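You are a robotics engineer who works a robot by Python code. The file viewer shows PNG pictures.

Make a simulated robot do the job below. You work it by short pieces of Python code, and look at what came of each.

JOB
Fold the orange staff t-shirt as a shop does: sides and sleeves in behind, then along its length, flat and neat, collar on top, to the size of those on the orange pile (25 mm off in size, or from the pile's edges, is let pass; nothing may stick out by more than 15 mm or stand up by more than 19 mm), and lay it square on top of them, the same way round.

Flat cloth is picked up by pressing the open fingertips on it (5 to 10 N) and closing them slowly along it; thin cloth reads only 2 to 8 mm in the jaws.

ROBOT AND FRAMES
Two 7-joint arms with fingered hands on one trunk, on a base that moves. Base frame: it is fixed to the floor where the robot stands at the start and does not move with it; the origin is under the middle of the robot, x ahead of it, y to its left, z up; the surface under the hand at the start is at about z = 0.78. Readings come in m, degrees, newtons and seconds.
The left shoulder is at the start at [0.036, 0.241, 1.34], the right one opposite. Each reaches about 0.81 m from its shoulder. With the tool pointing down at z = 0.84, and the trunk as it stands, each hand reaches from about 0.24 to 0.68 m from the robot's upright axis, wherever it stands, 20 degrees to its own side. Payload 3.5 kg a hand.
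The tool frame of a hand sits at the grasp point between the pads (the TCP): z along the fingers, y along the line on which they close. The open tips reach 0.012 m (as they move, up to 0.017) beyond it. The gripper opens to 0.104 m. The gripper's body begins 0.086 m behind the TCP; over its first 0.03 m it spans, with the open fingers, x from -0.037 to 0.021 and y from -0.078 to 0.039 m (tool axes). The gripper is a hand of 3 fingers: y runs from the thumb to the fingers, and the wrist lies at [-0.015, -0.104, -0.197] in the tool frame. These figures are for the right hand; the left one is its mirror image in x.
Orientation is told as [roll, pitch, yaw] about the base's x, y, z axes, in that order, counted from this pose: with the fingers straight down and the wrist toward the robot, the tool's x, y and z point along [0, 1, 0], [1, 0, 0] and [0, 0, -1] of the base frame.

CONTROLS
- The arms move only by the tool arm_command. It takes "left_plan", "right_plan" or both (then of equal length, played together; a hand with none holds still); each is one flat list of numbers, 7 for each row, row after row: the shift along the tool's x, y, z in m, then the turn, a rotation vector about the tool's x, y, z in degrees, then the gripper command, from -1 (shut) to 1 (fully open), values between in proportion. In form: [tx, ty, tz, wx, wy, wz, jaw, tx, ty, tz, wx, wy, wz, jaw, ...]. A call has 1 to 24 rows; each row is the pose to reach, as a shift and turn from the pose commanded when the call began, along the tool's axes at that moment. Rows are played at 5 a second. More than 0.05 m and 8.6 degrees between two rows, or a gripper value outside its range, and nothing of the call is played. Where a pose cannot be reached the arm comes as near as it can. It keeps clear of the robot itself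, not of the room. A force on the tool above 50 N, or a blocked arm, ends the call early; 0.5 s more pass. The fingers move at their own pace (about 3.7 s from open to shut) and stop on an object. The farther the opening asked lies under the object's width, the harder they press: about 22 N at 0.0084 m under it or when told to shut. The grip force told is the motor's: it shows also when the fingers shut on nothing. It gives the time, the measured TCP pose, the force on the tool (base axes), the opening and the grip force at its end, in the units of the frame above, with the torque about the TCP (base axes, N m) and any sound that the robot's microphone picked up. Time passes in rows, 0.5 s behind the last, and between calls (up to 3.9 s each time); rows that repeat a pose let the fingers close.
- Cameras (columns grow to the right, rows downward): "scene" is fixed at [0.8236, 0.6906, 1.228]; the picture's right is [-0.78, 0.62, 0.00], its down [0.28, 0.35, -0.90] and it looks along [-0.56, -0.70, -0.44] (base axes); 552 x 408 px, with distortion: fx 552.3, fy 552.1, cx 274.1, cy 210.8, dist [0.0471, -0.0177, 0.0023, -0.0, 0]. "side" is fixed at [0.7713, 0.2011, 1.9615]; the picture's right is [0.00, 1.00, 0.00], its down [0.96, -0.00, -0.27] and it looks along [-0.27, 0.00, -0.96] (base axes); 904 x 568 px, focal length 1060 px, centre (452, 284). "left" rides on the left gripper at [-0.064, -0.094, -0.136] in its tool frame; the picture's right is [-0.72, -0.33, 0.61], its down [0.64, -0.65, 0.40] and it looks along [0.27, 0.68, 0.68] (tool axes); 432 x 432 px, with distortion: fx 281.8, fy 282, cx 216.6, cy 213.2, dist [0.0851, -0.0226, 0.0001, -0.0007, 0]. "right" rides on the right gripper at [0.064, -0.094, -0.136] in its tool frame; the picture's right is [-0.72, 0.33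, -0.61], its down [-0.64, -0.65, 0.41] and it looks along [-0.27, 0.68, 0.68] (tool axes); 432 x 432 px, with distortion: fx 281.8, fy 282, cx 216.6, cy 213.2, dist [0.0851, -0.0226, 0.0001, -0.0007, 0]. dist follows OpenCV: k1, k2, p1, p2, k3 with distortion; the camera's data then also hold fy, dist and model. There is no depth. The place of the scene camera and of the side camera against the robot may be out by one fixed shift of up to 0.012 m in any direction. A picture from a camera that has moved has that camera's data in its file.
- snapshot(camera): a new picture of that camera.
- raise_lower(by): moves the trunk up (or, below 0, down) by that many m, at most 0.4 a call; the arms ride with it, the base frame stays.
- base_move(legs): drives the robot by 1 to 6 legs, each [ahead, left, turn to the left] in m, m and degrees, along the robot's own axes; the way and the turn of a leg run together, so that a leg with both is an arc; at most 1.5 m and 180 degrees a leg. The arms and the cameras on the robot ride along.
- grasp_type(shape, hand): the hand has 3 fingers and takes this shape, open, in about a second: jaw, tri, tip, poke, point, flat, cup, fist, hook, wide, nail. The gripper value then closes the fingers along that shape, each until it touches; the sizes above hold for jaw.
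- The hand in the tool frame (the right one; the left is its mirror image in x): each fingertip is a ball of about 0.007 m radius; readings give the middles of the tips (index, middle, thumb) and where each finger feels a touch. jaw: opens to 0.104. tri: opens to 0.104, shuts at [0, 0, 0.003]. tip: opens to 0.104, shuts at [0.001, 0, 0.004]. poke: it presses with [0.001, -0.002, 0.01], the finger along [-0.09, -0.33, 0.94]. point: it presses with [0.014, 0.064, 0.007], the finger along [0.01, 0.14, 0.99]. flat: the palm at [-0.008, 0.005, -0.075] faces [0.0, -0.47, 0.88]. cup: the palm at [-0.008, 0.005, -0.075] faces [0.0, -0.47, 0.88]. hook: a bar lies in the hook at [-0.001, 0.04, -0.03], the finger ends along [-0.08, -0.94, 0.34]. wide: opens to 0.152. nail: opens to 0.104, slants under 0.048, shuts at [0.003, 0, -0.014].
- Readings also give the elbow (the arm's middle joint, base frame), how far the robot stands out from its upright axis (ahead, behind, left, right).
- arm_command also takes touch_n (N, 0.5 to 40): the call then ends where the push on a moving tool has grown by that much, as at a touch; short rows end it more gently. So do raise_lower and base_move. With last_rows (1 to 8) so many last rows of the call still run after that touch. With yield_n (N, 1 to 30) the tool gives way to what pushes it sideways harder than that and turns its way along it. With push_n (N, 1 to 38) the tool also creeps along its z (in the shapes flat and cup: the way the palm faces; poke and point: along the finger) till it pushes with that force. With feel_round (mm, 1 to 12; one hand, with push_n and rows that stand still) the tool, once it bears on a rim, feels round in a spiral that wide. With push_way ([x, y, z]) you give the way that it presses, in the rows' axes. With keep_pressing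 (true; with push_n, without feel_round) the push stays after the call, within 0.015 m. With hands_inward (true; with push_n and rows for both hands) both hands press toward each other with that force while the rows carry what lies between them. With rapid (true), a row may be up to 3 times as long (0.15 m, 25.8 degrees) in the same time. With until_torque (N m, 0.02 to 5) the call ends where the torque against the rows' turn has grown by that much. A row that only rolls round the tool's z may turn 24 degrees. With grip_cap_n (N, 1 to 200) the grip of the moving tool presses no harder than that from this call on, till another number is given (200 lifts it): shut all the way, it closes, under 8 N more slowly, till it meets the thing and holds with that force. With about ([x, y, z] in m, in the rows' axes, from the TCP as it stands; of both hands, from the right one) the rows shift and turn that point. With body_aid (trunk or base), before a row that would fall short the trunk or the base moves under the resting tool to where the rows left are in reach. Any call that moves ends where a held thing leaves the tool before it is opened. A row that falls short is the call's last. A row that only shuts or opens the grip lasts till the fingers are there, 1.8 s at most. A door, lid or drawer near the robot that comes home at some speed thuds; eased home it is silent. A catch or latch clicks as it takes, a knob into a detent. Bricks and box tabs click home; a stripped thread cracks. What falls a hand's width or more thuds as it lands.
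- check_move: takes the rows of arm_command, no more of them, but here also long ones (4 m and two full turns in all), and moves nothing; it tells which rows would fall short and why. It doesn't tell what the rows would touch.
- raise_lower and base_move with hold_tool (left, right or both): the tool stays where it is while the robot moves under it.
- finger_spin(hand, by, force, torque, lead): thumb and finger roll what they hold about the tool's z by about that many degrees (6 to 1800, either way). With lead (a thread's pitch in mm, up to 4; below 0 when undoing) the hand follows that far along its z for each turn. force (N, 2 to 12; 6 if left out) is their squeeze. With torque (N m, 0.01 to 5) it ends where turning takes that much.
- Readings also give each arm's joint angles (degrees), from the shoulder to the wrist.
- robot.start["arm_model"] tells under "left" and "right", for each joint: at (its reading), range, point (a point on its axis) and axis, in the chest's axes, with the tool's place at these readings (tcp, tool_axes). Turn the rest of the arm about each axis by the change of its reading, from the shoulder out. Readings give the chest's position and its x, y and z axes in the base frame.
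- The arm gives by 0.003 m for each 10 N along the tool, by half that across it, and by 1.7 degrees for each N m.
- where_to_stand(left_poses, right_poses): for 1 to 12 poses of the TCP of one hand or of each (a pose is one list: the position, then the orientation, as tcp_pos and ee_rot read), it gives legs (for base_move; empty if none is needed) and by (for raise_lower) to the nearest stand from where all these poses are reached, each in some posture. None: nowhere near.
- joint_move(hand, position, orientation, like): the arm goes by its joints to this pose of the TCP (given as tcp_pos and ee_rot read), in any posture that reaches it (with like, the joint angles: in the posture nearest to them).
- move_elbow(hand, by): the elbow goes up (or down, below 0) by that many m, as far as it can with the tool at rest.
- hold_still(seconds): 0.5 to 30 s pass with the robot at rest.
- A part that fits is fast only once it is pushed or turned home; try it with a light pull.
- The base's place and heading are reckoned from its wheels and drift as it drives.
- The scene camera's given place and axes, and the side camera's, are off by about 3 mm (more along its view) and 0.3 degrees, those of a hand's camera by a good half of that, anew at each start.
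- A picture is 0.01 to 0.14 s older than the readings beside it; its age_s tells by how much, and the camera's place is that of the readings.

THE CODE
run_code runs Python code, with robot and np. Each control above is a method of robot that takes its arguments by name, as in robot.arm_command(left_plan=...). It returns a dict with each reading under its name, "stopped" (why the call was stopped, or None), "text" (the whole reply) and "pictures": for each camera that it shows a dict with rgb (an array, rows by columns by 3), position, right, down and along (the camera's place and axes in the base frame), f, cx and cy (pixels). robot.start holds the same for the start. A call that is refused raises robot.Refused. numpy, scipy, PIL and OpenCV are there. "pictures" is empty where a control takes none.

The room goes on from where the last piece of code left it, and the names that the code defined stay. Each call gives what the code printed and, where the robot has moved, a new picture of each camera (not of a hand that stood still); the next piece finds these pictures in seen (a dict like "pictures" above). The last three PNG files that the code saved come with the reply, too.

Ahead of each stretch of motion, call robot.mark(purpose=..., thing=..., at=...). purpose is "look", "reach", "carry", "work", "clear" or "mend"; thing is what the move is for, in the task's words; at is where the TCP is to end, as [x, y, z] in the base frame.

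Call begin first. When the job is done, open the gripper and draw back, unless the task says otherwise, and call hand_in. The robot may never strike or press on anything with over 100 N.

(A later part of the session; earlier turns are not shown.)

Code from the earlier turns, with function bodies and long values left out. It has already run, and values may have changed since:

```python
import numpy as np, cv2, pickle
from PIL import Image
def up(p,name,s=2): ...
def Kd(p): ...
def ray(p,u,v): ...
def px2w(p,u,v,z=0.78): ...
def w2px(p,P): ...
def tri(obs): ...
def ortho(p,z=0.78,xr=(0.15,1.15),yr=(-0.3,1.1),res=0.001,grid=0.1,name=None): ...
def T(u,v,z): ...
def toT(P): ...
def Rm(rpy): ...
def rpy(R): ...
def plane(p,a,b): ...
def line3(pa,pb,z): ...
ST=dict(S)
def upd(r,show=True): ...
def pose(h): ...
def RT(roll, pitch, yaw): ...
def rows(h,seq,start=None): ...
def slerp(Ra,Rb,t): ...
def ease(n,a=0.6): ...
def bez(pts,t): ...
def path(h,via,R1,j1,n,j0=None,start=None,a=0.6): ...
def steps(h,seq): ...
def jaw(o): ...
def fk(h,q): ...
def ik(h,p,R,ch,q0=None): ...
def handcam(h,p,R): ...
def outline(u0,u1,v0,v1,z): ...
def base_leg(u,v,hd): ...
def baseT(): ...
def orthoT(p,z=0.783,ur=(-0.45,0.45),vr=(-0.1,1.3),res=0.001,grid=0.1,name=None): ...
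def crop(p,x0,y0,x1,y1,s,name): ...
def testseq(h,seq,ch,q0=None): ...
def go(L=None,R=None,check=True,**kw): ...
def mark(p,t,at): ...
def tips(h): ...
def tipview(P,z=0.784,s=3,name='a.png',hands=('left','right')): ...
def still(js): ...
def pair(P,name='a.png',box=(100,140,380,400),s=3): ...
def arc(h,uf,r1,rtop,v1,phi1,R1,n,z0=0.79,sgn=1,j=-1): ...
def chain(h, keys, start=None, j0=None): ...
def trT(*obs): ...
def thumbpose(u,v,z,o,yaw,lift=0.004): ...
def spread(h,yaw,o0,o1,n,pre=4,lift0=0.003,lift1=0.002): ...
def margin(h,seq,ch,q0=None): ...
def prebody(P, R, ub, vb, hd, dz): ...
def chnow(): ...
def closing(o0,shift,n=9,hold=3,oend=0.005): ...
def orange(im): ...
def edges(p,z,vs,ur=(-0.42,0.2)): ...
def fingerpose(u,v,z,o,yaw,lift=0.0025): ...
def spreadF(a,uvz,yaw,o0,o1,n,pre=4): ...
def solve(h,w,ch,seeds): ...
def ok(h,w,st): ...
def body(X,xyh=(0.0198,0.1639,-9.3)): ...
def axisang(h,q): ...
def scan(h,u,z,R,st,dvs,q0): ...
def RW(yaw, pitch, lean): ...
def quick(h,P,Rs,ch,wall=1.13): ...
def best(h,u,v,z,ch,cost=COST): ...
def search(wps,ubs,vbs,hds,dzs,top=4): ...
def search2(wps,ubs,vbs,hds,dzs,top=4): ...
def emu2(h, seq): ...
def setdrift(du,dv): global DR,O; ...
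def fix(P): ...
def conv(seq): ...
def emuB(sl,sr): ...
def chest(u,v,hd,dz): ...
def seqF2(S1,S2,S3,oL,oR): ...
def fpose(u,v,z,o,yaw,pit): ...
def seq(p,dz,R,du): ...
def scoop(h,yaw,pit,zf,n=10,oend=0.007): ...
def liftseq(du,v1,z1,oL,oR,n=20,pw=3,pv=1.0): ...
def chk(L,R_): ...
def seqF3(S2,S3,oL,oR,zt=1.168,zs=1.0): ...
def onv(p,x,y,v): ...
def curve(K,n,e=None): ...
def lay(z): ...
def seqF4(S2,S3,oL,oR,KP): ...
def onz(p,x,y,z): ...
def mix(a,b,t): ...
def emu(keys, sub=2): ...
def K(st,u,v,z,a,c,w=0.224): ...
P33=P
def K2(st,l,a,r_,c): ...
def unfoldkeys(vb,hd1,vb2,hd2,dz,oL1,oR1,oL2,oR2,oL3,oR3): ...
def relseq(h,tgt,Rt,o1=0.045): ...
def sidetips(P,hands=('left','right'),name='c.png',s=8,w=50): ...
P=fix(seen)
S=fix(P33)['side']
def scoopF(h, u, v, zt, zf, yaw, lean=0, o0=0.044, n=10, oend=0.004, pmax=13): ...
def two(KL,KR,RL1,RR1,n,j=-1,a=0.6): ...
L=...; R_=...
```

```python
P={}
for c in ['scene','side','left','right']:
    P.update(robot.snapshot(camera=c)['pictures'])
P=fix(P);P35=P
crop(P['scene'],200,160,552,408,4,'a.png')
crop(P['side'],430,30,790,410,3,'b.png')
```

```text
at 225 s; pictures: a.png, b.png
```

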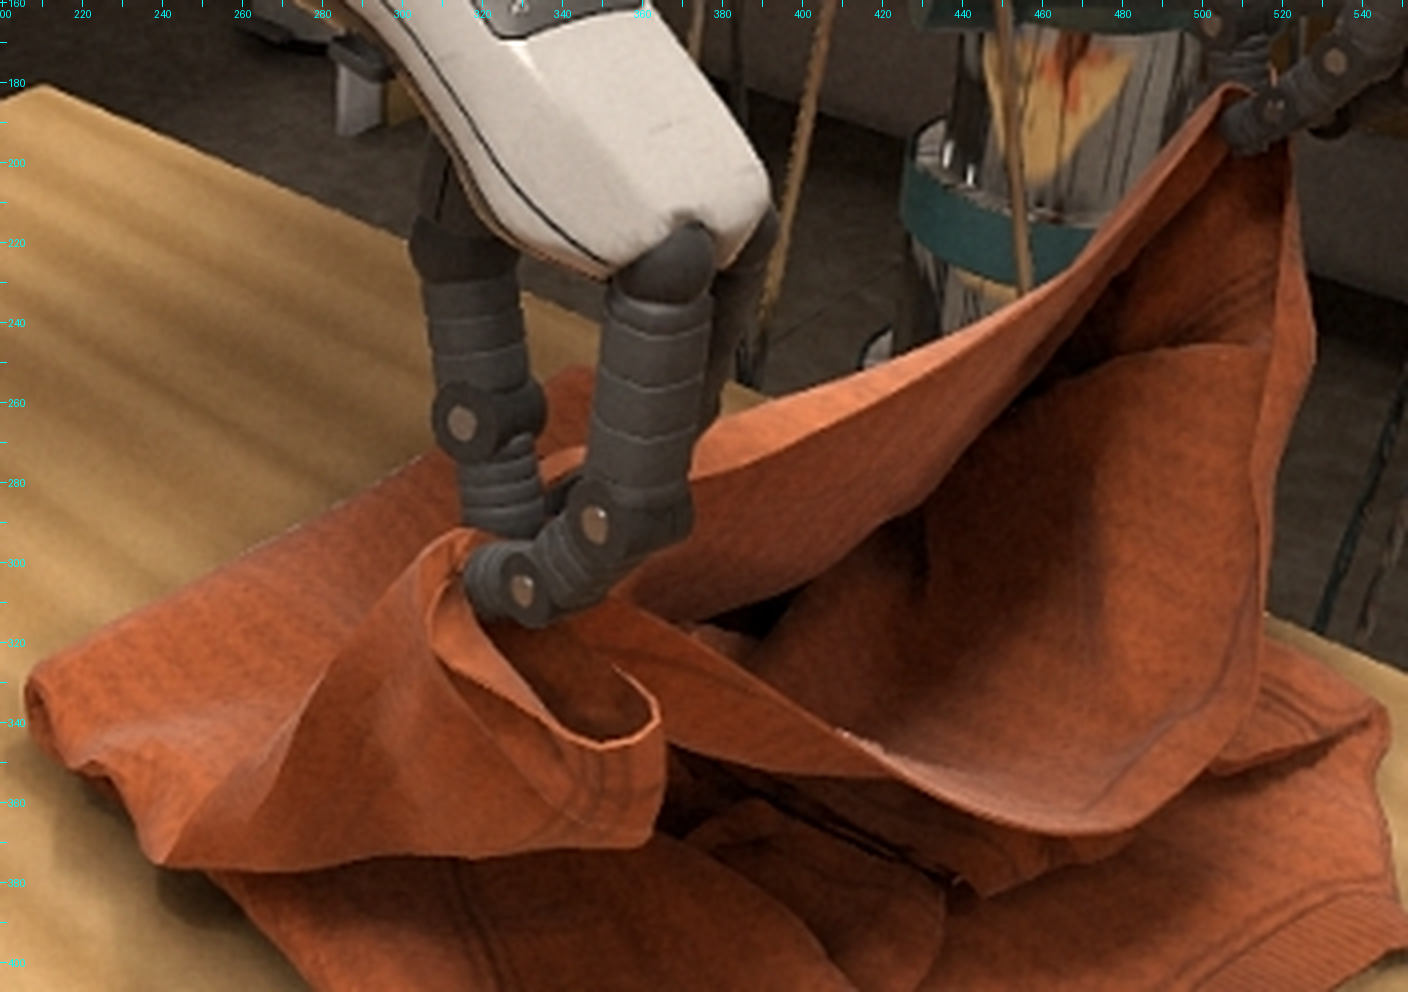

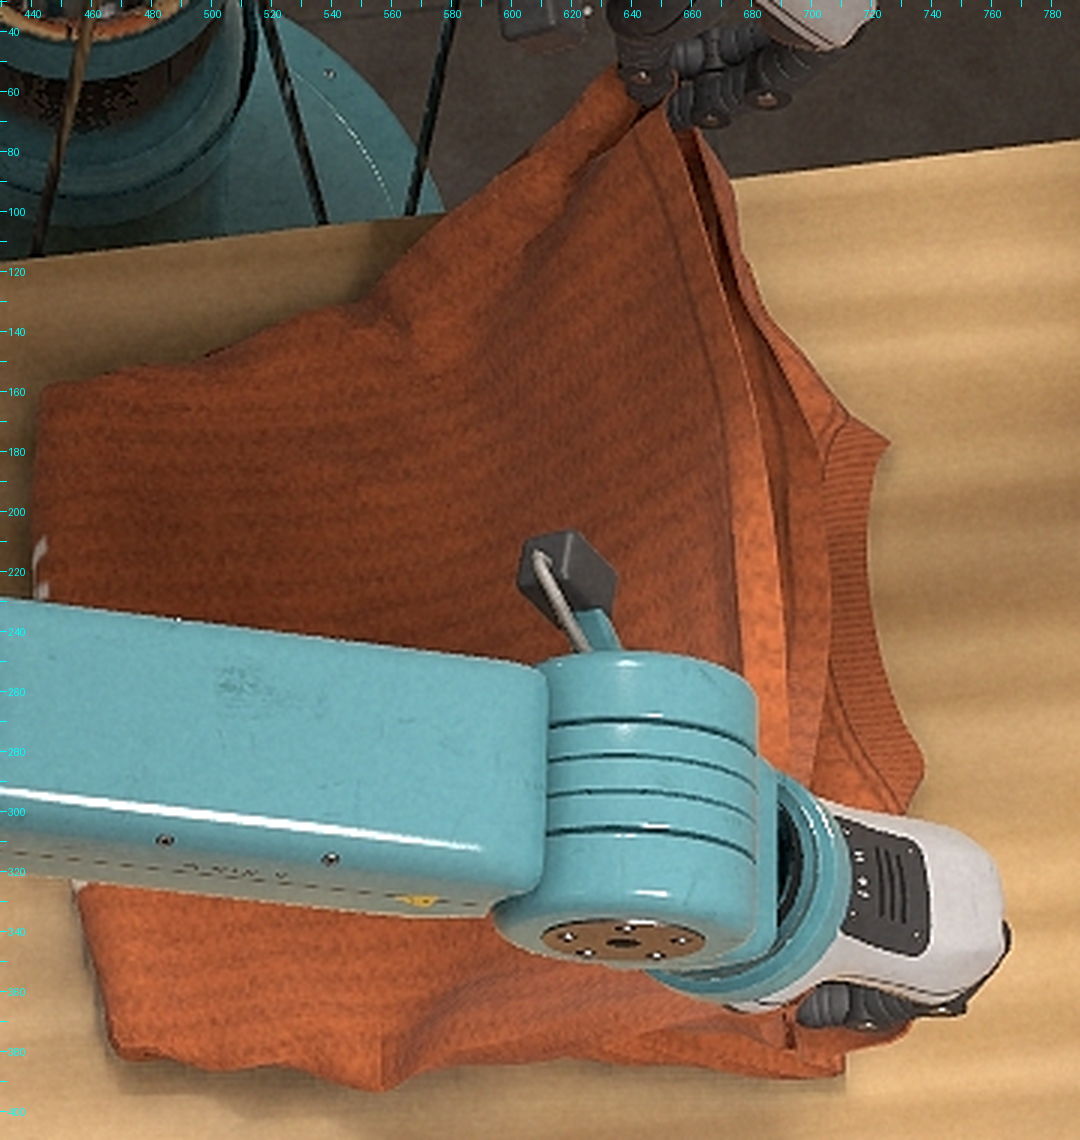

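```python
b,hd=baseT()
mark('mend','orange staff t-shirt: open the length fold',T(-0.305,0.035,0.80))
r=upd(robot.base_move(legs=[base_leg(-0.585,b[1]-0.44,hd)]));print(baseT())
```

```text
t 231.4 stopped stopped in leg 1: the robot was blocked (the scanner: something stands in the base's way); the commanded pose is now the measured one
  left T [-0.332  0.22   0.975] rot [0.1, 15.4, 87.3] F [0.1, 0.7, -0.6] open 0.0037 gf 22.3
  right T [-0.022  0.21   0.975] rot [-2.8, 5.0, 88.6] F [-0.4, -0.2, -0.4] open 0.0 gf 22.1
(array([-0.589,  0.055]), np.float64(37.8))
at 231 s; pictures: scene, right, left, side
```

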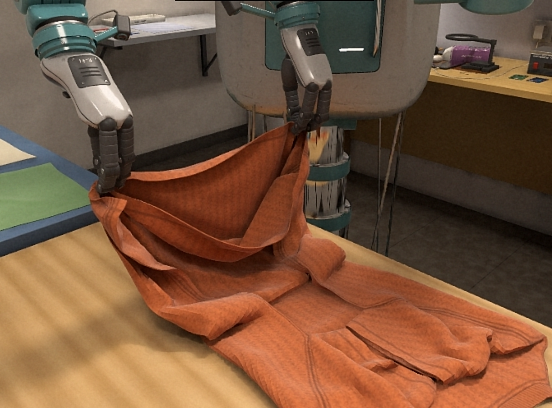

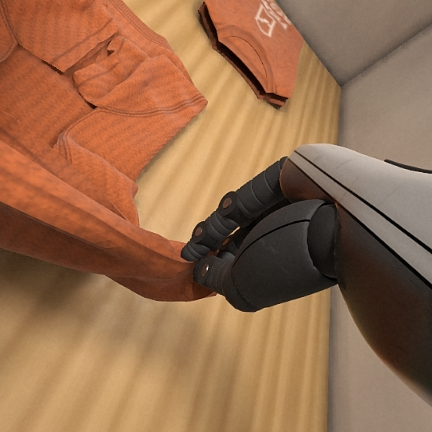

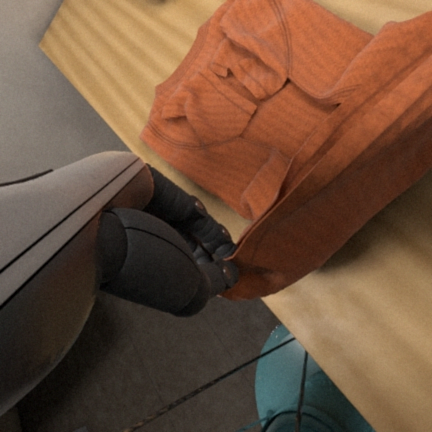

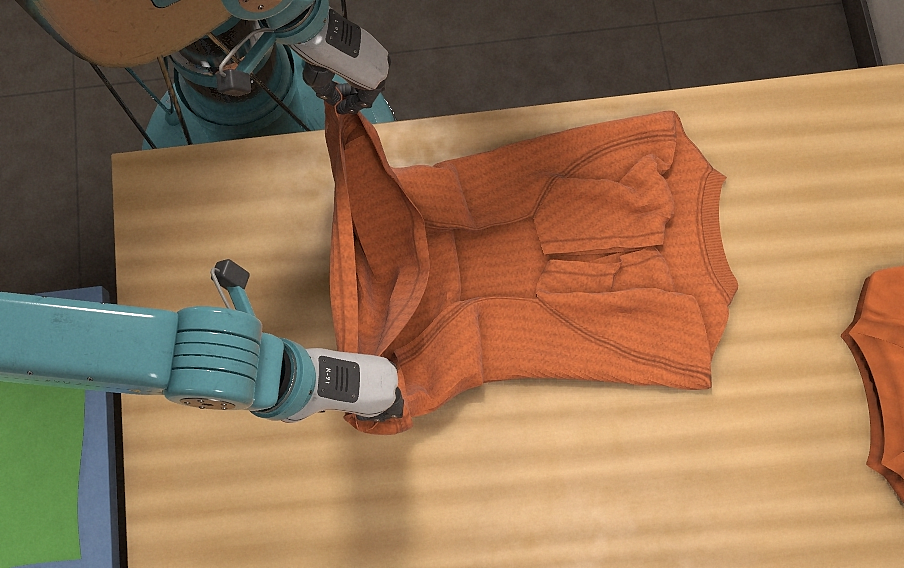

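```python
P=fix(seen);P36=P
orthoT(P['side'],z=0.787,ur=(-0.42,0.05),vr=(0.15,0.75),res=0.0005,grid=0.05,name='a.png')
crop(P['scene'],70,110,552,408,3,'b.png')
b,hd=baseT()
for a,c in (((80,15,0),(82,5,3)),((65,20,5),(82,10,3)),((55,15,5),(75,10,3)),((45,10,0),(70,10,3))):
    L,R_=two([(-0.32,0.14,0.92),(-0.305,0.07,0.85),(-0.30,0.025,0.80)],[(-0.01,0.13,0.92),(0.005,0.06,0.85),(0.01,0.02,0.80)],RW(*a),RW(*c),14)
    print(a,c,chk(L,R_))
```

```text
(80, 15, 0) (82, 5, 3) left hand would fall short: row 9, 10, 11, 12, 13, 14 (row 9: the arm would meet the robot's body; short by 0.011 m and 0.0 degrees; no clear posture reaches the last pose from here; it does with the base -0.071 m ahead and -0.071 to the left; it does with the
(65, 20, 5) (82, 10, 3) left hand would fall short: row 11, 12, 13, 14 (row 11: the arm would meet the robot's body; short by 0.019 m and 1.0 degrees; no clear posture reaches the last pose from here; it does with the base -0.071 m ahead and -0.071 to the left; it does with the tool 
(55, 15, 5) (75, 10, 3) left hand would fall short: row 10, 11, 12, 13, 14 (row 10: the arm would meet the robot's body; short by 0.012 m and 1.0 degrees; no clear posture reaches the last pose from here; it does with the base -0.071 m ahead and -0.071 to the left; it does with the t
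(45, 10, 0) (70, 10, 3) left hand would fall short: row 10, 11, 12, 13, 14 (row 10: the arm would meet the robot's body; short by 0.012 m and 2.0 degrees; no clear posture reaches the last pose from here; it does with the base -0.071 m ahead and -0.071 to the left; it does with the t
at 231 s; pictures: scene, side, a.png, b.png
```

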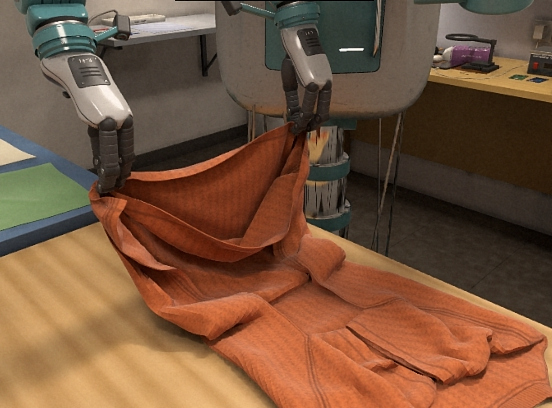

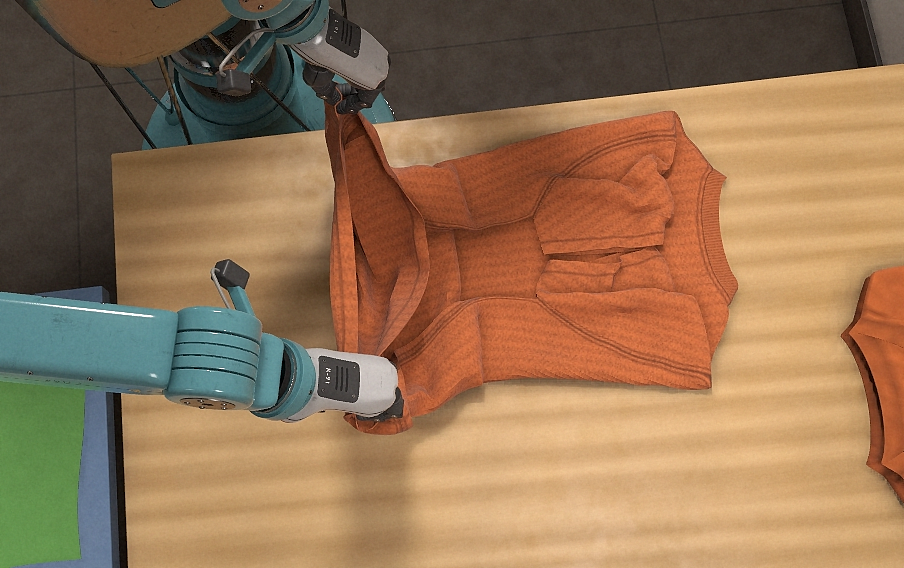

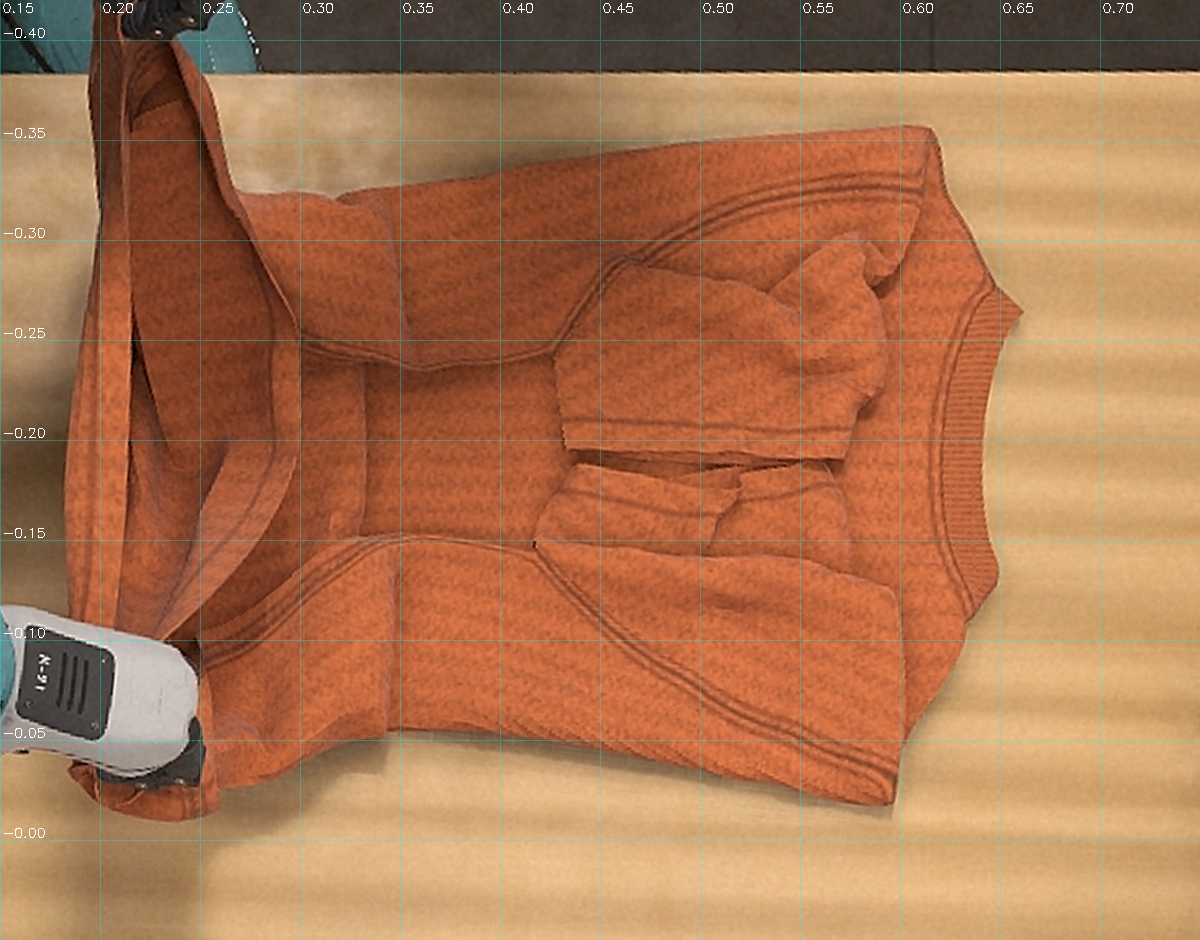

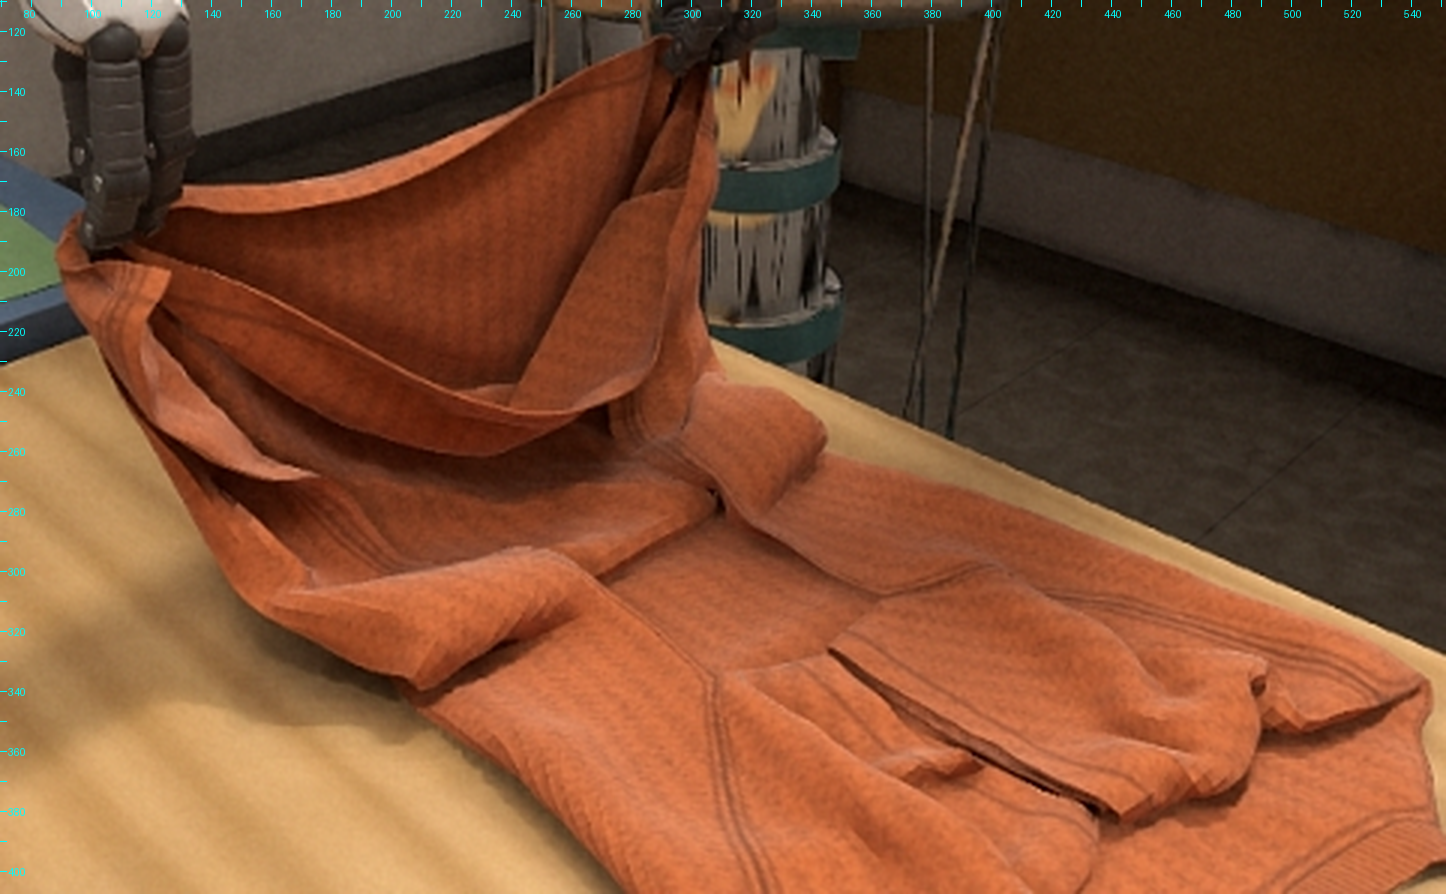

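```python
Sn=(b[0],b[1],hd,-0.06)
k0=K2(Sn,(-0.332,0.22,0.975),(80,15,0),(-0.022,0.21,0.975),(82,5,3))
for B in ((-0.635,-0.04,hd,-0.06),(-0.635,-0.07,hd,-0.06),(-0.635,-0.02,25,-0.06),(-0.635,0.0,20,-0.06),(-0.66,0.03,20,-0.06)):
  for a,c in (((78,10,0),(80,5,3)),((65,10,3),(70,5,6))):
    keys=[k0,K2(B,(-0.332,0.22,0.975),(80,15,0),(-0.022,0.21,0.975),(82,5,3)),K2(B,(-0.32,0.11,0.93),mix((80,15,0),a,.5),(-0.01,0.10,0.93),mix((82,5,3),c,.5)),K2(B,(-0.31,0.02,0.80),a,(0.0,0.015,0.80),c)]
    print(B,a,c,emu(keys,3)[:300])
```

```text
(-0.635, -0.04, np.float64(37.8), -0.06) (78, 10, 0) (80, 5, 3) left hand would fall short: row 9 (row 9: the arm would meet the robot's body; short by 0.027 m and 0.0 degrees; the last pose is in reach with the trunk moved by -0.1 m; with body_aid the robot looks
(-0.635, -0.04, np.float64(37.8), -0.06) (65, 10, 3) (70, 5, 6) left hand would fall short: row 9 (row 9: the arm would meet the robot's body; short by 0.009 m and 0.0 degrees; the last pose is in reach with the trunk moved by -0.05 m; with body_aid the robot look
(-0.635, -0.07, np.float64(37.8), -0.06) (78, 10, 0) (80, 5, 3) every row is in reach
(-0.635, -0.07, np.float64(37.8), -0.06) (65, 10, 3) (70, 5, 6) every row is in reach
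(-0.635, -0.02, 25, -0.06) (78, 10, 0) (80, 5, 3) every row is in reach
(-0.635, -0.02, 25, -0.06) (65, 10, 3) (70, 5, 6) every row is in reach
(-0.635, 0.0, 20, -0.06) (78, 10, 0) (80, 5, 3) right hand would fall short: row 3, 9 (row 3: the arm is stretched; short by 0.014 m and 1.0 degrees; the last pose is in reach with the trunk moved by -0.1 m; with body_aid the robot looks for a plac
(-0.635, 0.0, 20, -0.06) (65, 10, 3) (70, 5, 6) right hand would fall short: row 3 (row 3: the arm is stretched; short by 0.014 m and 1.0 degrees; another posture of the arm reaches the last pose; with body_aid the robot looks for a place from whic
(-0.66, 0.03, 20, -0.06) (78, 10, 0) (80, 5, 3) left hand would fall short: row 9 (row 9: the arm would meet the robot's body; short by 0.018 m and 0.0 degrees; the last pose is in reach with the trunk moved by -0.05 m; with body_aid the robot look | right hand would fall short: row 3, 8, 9 (row 3: the arm is stretched; short by 0.019 m and 1.0 d
(-0.66, 0.03, 20, -0.06) (65, 10, 3) (70, 5, 6) right hand would fall short: row 3 (row 3: the arm is stretched; short by 0.019 m and 1.0 degrees; another posture of the arm reaches the last pose; with body_aid the robot looks for a place from whic
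at 231 s; pictures: scene, side
```

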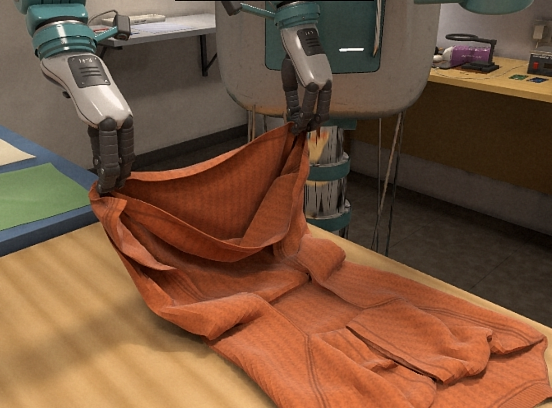

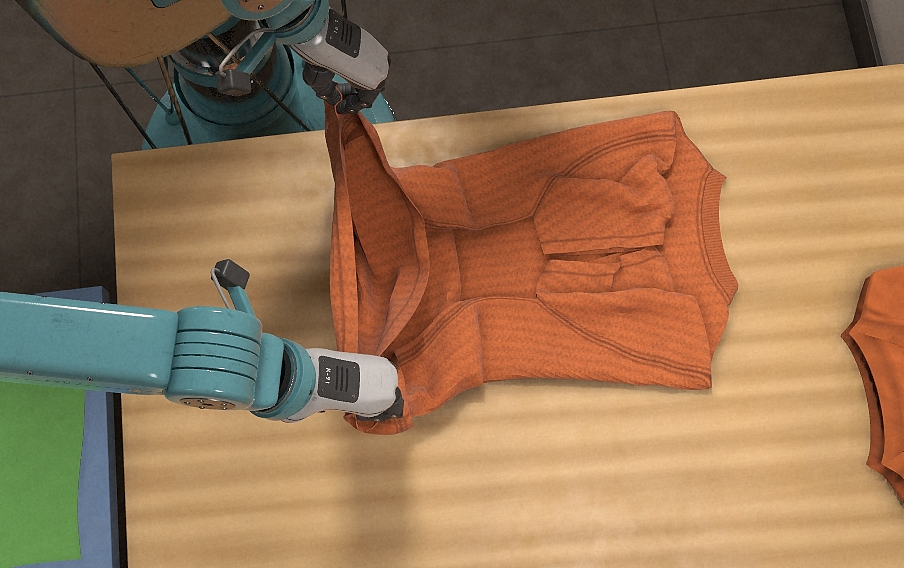

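```python
print(onz(P['side'],112,153,0.78),onz(P['side'],128,567,0.78))
B=(-0.635,-0.075,27,-0.06)
m=K2(Sn,(-0.322,0.125,0.93),(78,15,0),(-0.012,0.118,0.93),(80,5,3))
keys=[k0,m,(B,)+m[1:],K2(B,(-0.317,0.05,0.865),(78,12,0),(-0.007,0.045,0.865),(80,5,3)),K2(B,(-0.315,-0.025,0.80),(78,10,0),(-0.005,-0.028,0.80),(80,5,3))]
t=emu(keys,3);print(t);assert t.startswith('every')
mark('mend','orange staff t-shirt: open the length fold',T(-0.315,-0.025,0.80))
L,R_=two([(-0.327,0.17,0.962),m[1]],[(-0.017,0.162,0.962),m[3]],RW(*m[2]),RW(*m[4]),7)
go(L,R_)
x,y,h=ST['robot x, y, heading']
l1=base_leg(-0.635,b[1]-0.01,hd-3)
ST_save=ST['robot x, y, heading'];g=T(-0.635,b[1]-0.01,0);ST['robot x, y, heading']=[g[0],g[1],h-3];l2=base_leg(*B[:3]);ST['robot x, y, heading']=ST_save
print(l1,l2)
r=upd(robot.base_move(legs=[l1,l2],hold_tool='both'));print(baseT())
```

```text
[-0.386 -0.062  0.78 ] [ 0.097 -0.062  0.78 ]
every row is in reach
t 233.8 stopped None
  left T [-0.322  0.127  0.93 ] rot [0.1, 15.0, 85.2] F [0.2, 1.0, -0.2] open 0.0037 gf 22.3
  right T [-0.013  0.118  0.931] rot [-3.2, 4.5, 86.6] F [-0.1, 0.7, -0.2] open 0.0 gf 22.4
[-0.04241906075027618, 0.01934198672865717, -2.950000000000003] [-0.06162698598618862, -0.10307322638872686, -7.75]
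t 238.4 stopped None
  left T [-0.323  0.126  0.93 ] rot [0.1, 15.1, 84.8] F [-0.2, 0.1, -0.9] open 0.0037 gf 22.3
  right T [-0.013  0.119  0.931] rot [-3.3, 4.5, 86.5] F [-0.2, 0.4, -0.1] open 0.0 gf 21.5
(array([-0.638, -0.077]), np.float64(26.8))
at 239 s; pictures: scene, right, left, side
```

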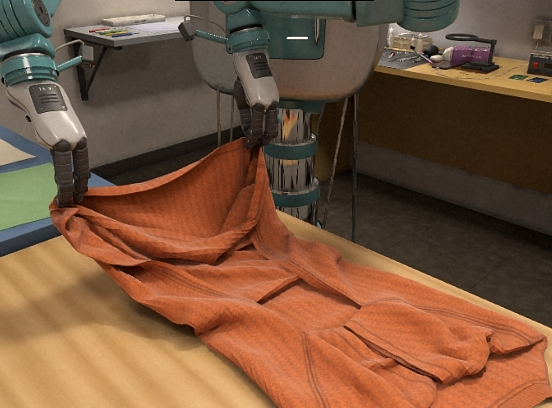

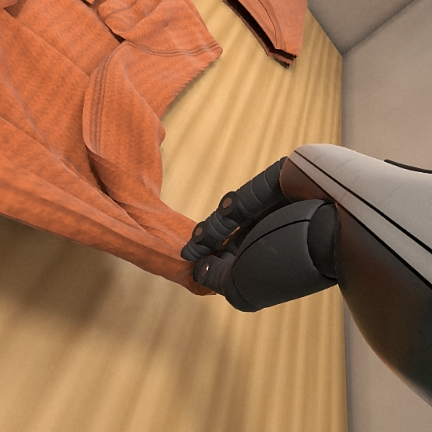

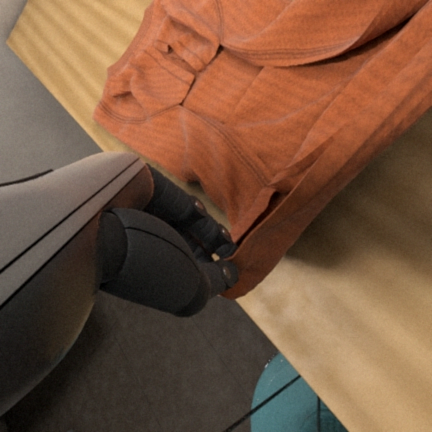

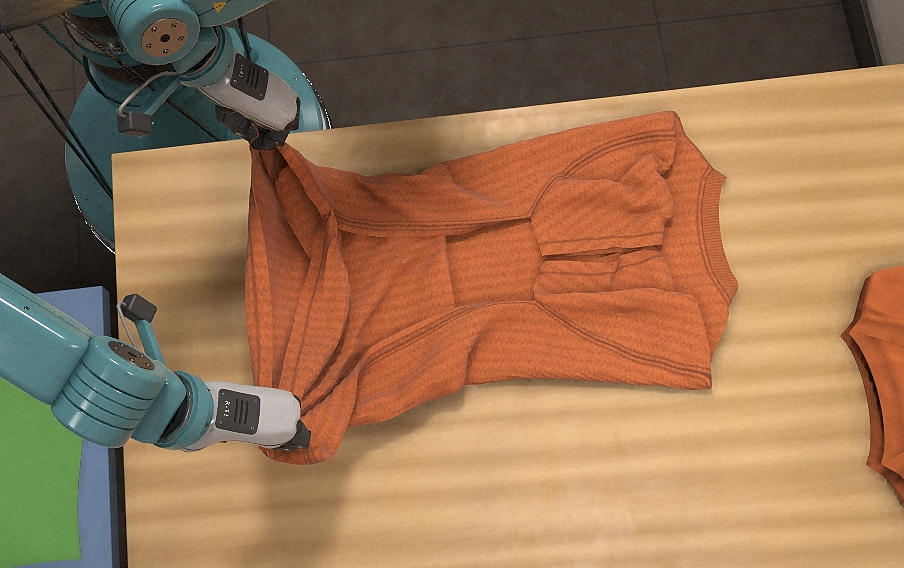

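```python
L,R_=two([(-0.318,0.055,0.865),(-0.316,0.0,0.815),(-0.316,-0.022,0.799)],[(-0.008,0.048,0.865),(-0.006,-0.005,0.815),(-0.006,-0.027,0.799)],RW(78,10,0),RW(80,5,3),12)
mark('mend','orange staff t-shirt: lay the hem flat',L[-1][0])
r=go(L,R_)
```

```text
t 241.7 stopped None
  left T [-0.315 -0.022  0.8  ] rot [-0.3, 10.2, 84.7] F [0.5, 0.9, 0.0] open 0.0037 gf 22.2
  right T [-0.006 -0.027  0.8  ] rot [-3.3, 4.4, 86.5] F [0.1, 1.1, -0.1] open 0.0 gf 22.2
at 242 s; pictures: scene, right, left, side
```

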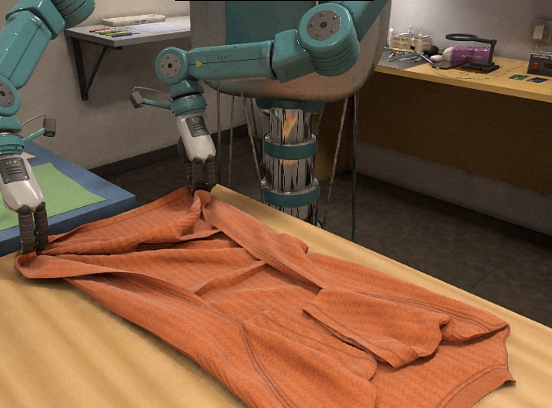

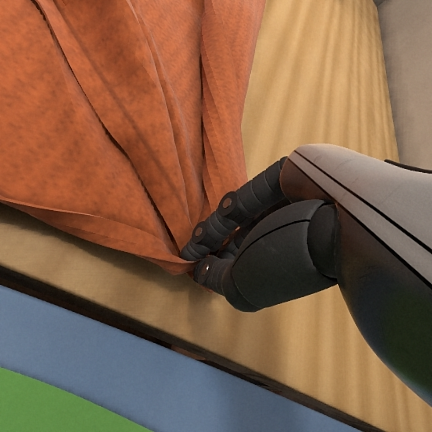

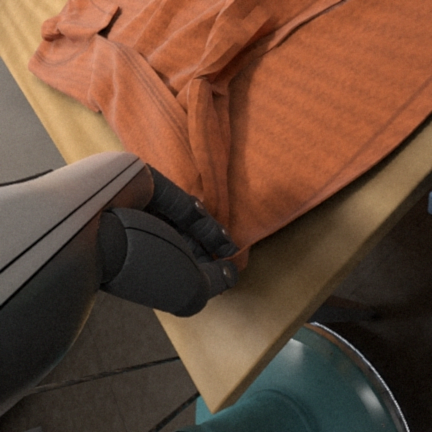

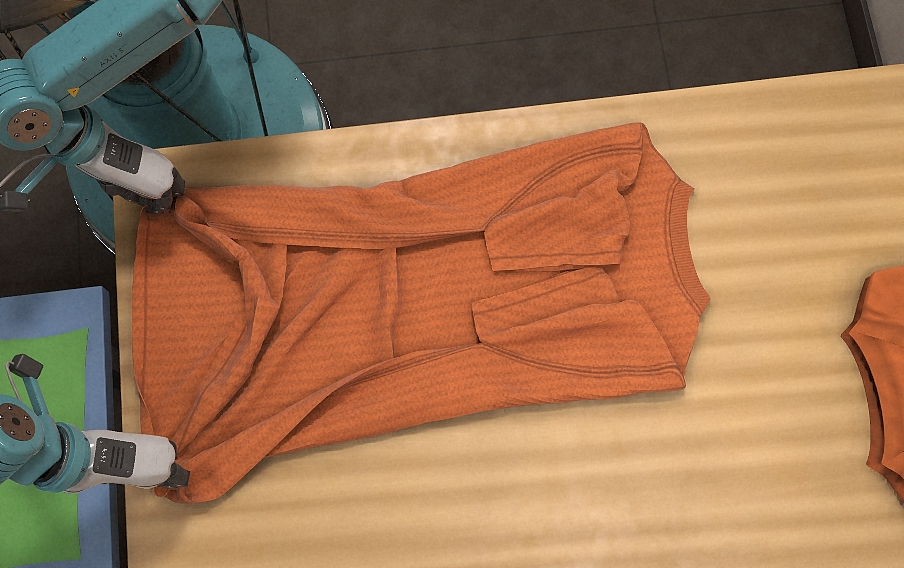

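```python
P=fix(seen);P37=P
orthoT(P['side'],z=0.787,ur=(-0.42,0.08),vr=(-0.08,0.68),res=0.0005,grid=0.05,name='a.png')
crop(P['scene'],0,160,360,360,4,'b.png')
Image.fromarray(np.hstack([P['left']['rgb'],P['right']['rgb']])).resize((1728,864),Image.LANCZOS).save('c.png')
```

```text
at 242 s; pictures: a.png, b.png, c.png
```

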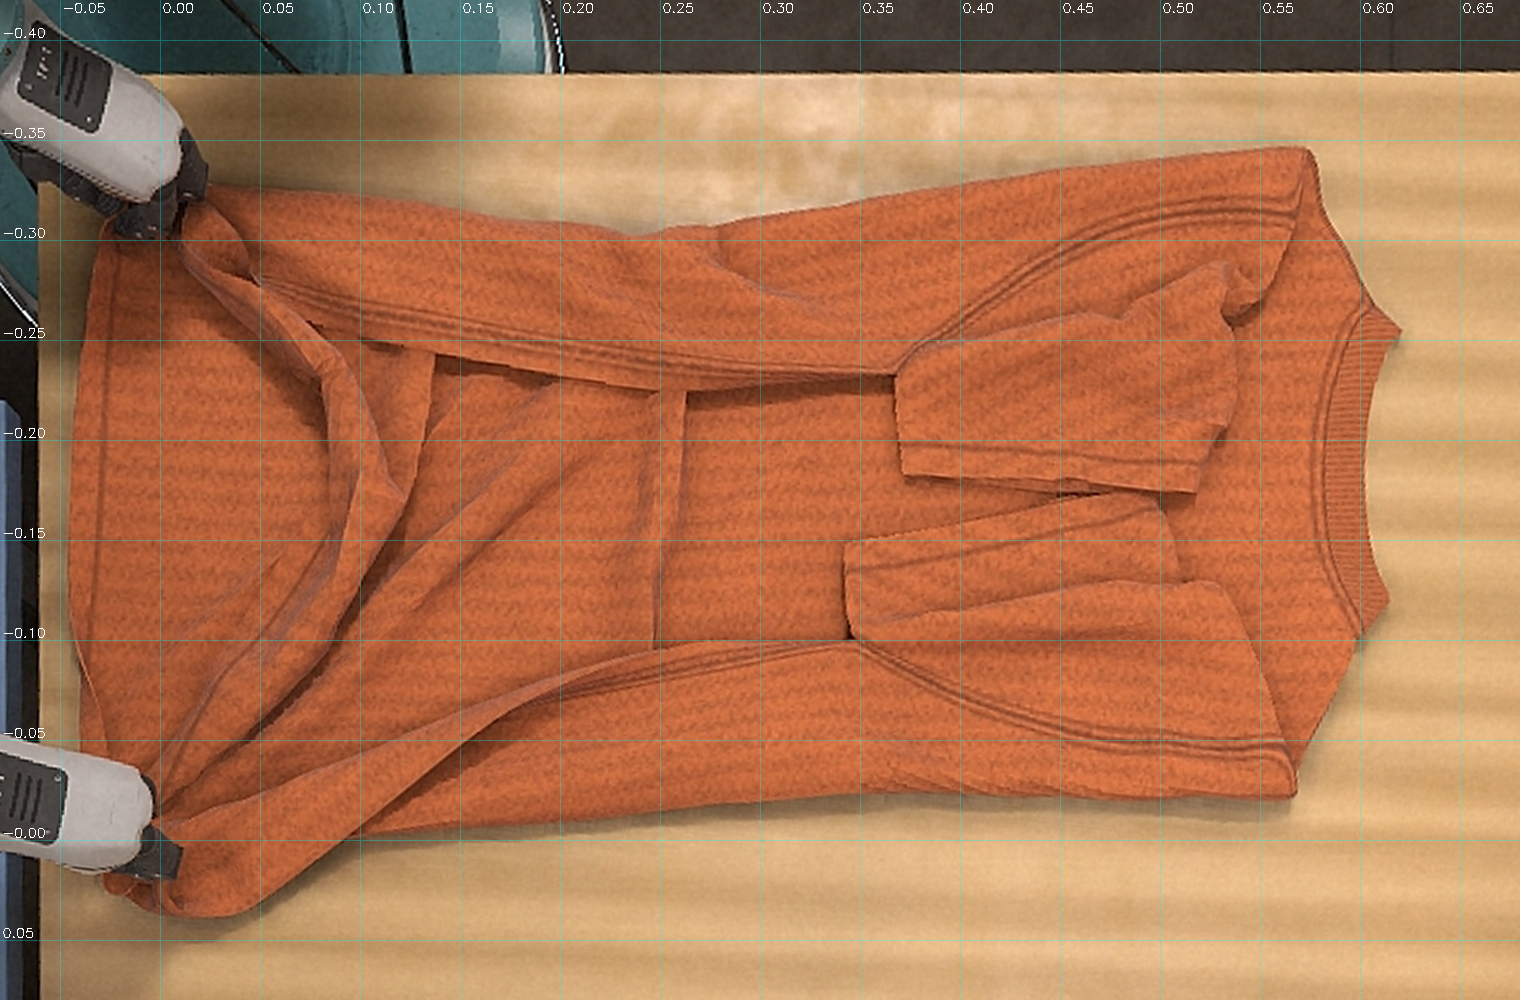

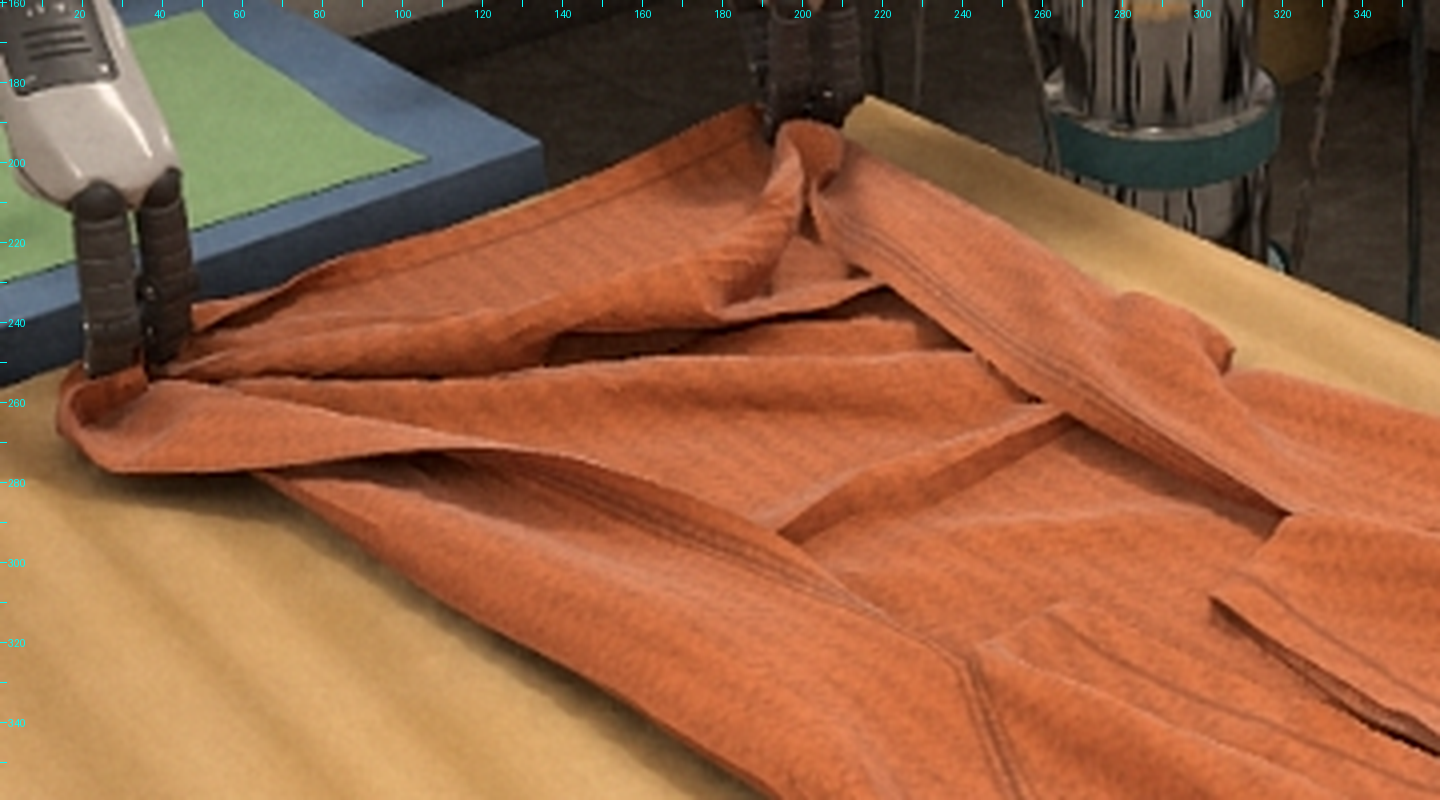

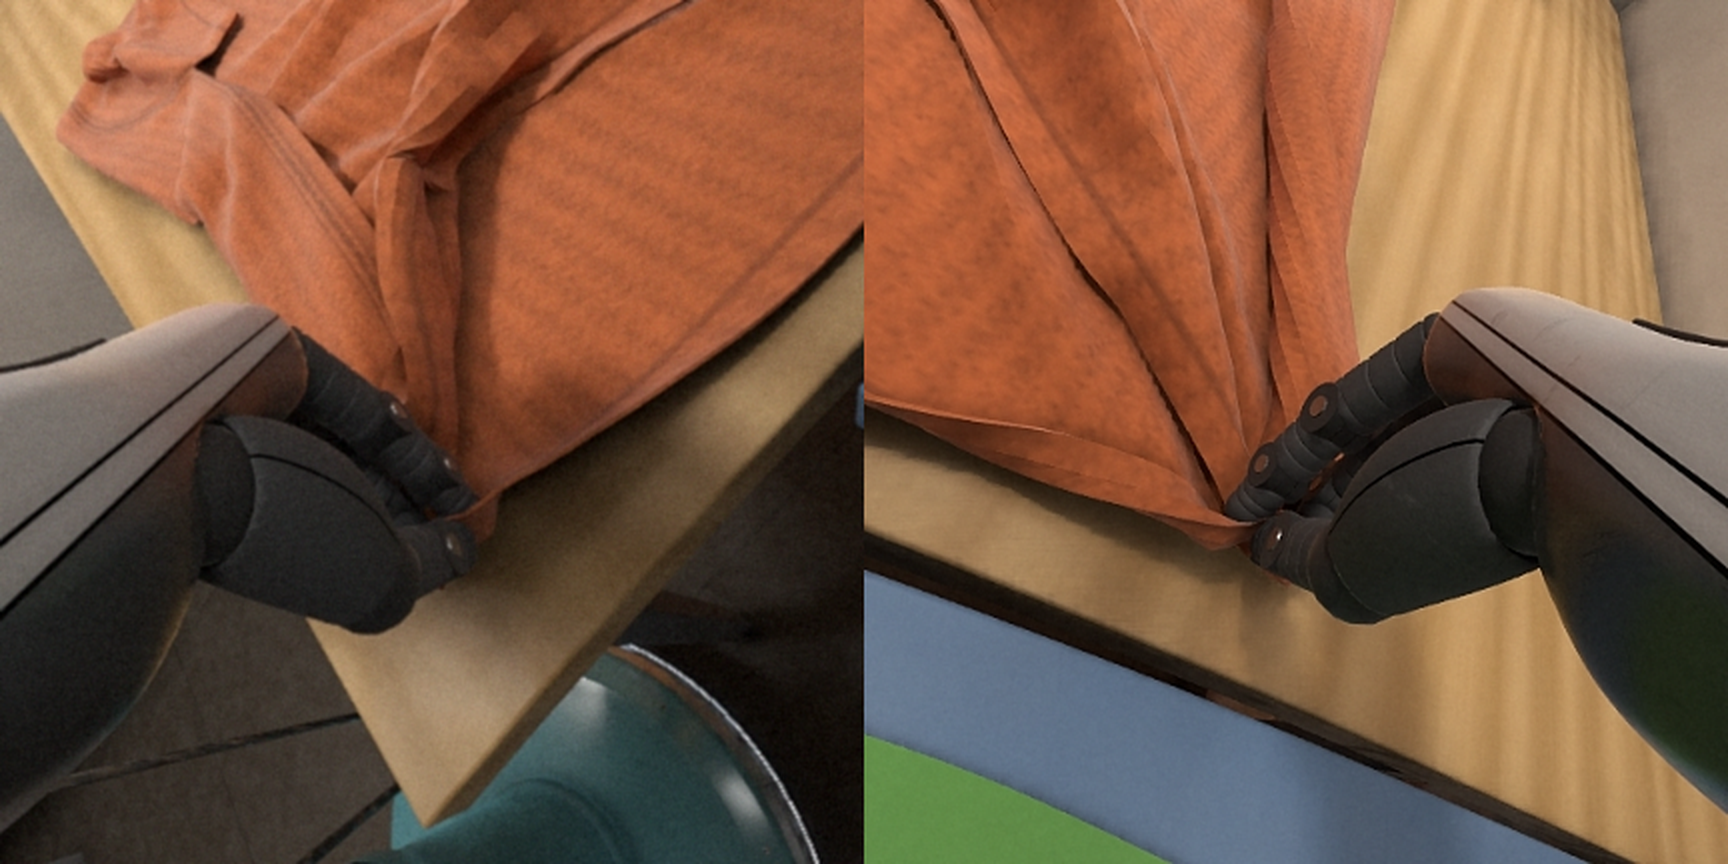

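```python
p,R=pose('left')
L=[(p,R,jaw(0.012)),(p+np.array([0,0,0.001]),R,jaw(0.018)),(p+np.array([0,0,0.004]),R,jaw(0.024))]
L+=path('left',[p+np.array([0,0,0.06]),T(-0.305,0.0,0.865)],RW(70,5,0),jaw(0.05),7,j0=jaw(0.028),start=(L[-1][0],R))
mark('mend','orange staff t-shirt: near hem corner',L[-1][0])
r=go(L,None)
```

```text
t 245.8 stopped None
  left T [-0.306 -0.     0.865] rot [0.2, 5.0, 77.2] F [0.1, 0.0, -0.6] open 0.0474 gf 0.1
  right T [-0.006 -0.027  0.8  ] rot [-3.3, 4.5, 86.5] F [0.1, 1.3, 0.2] open 0.0 gf 22.1
at 246 s; pictures: scene, left, side
```

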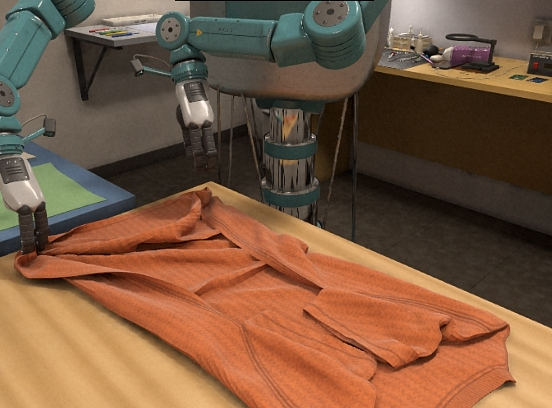

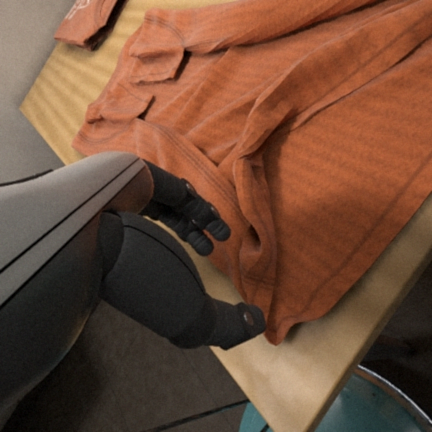

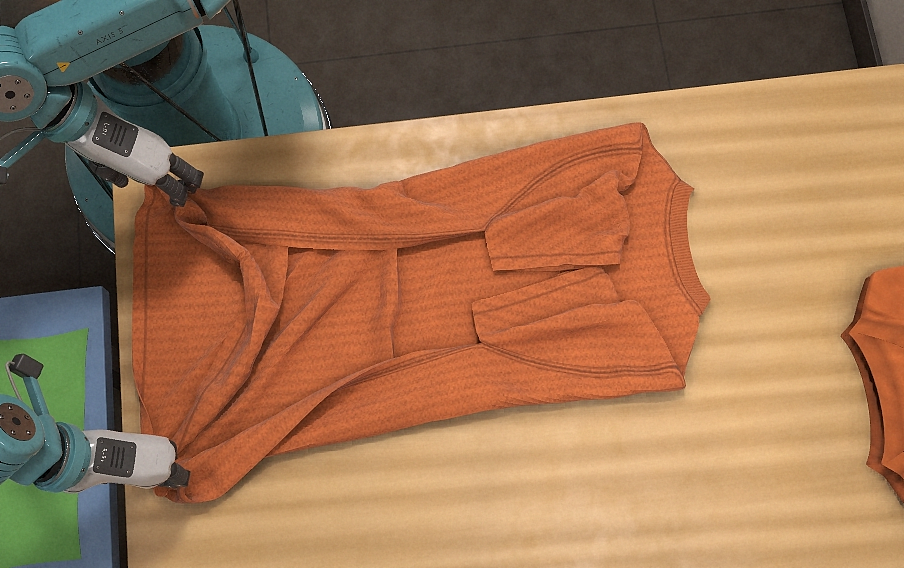

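```python
P=fix(seen);P38=P
def crop2(p,x0,y0,x1,y1,s,name,g=0.8,st=1.0):
    a=p['rgb'].astype(float);sub=a[y0:y1,x0:x1];lo,hi=np.percentile(sub,1),np.percentile(sub,99.5)
    q=dict(p);q['rgb']=(np.clip((a-lo*st)/(hi-lo*st),0,1)**g*255).astype(np.uint8);crop(q,x0,y0,x1,y1,s,name)
crop2(P['left'],190,110,370,360,5,'a.png')
crop2(P['side'],125,170,305,330,6,'b.png')
crop2(P['scene'],140,175,270,270,9,'c.png')
```

```text
at 246 s; pictures: a.png, b.png, c.png
```

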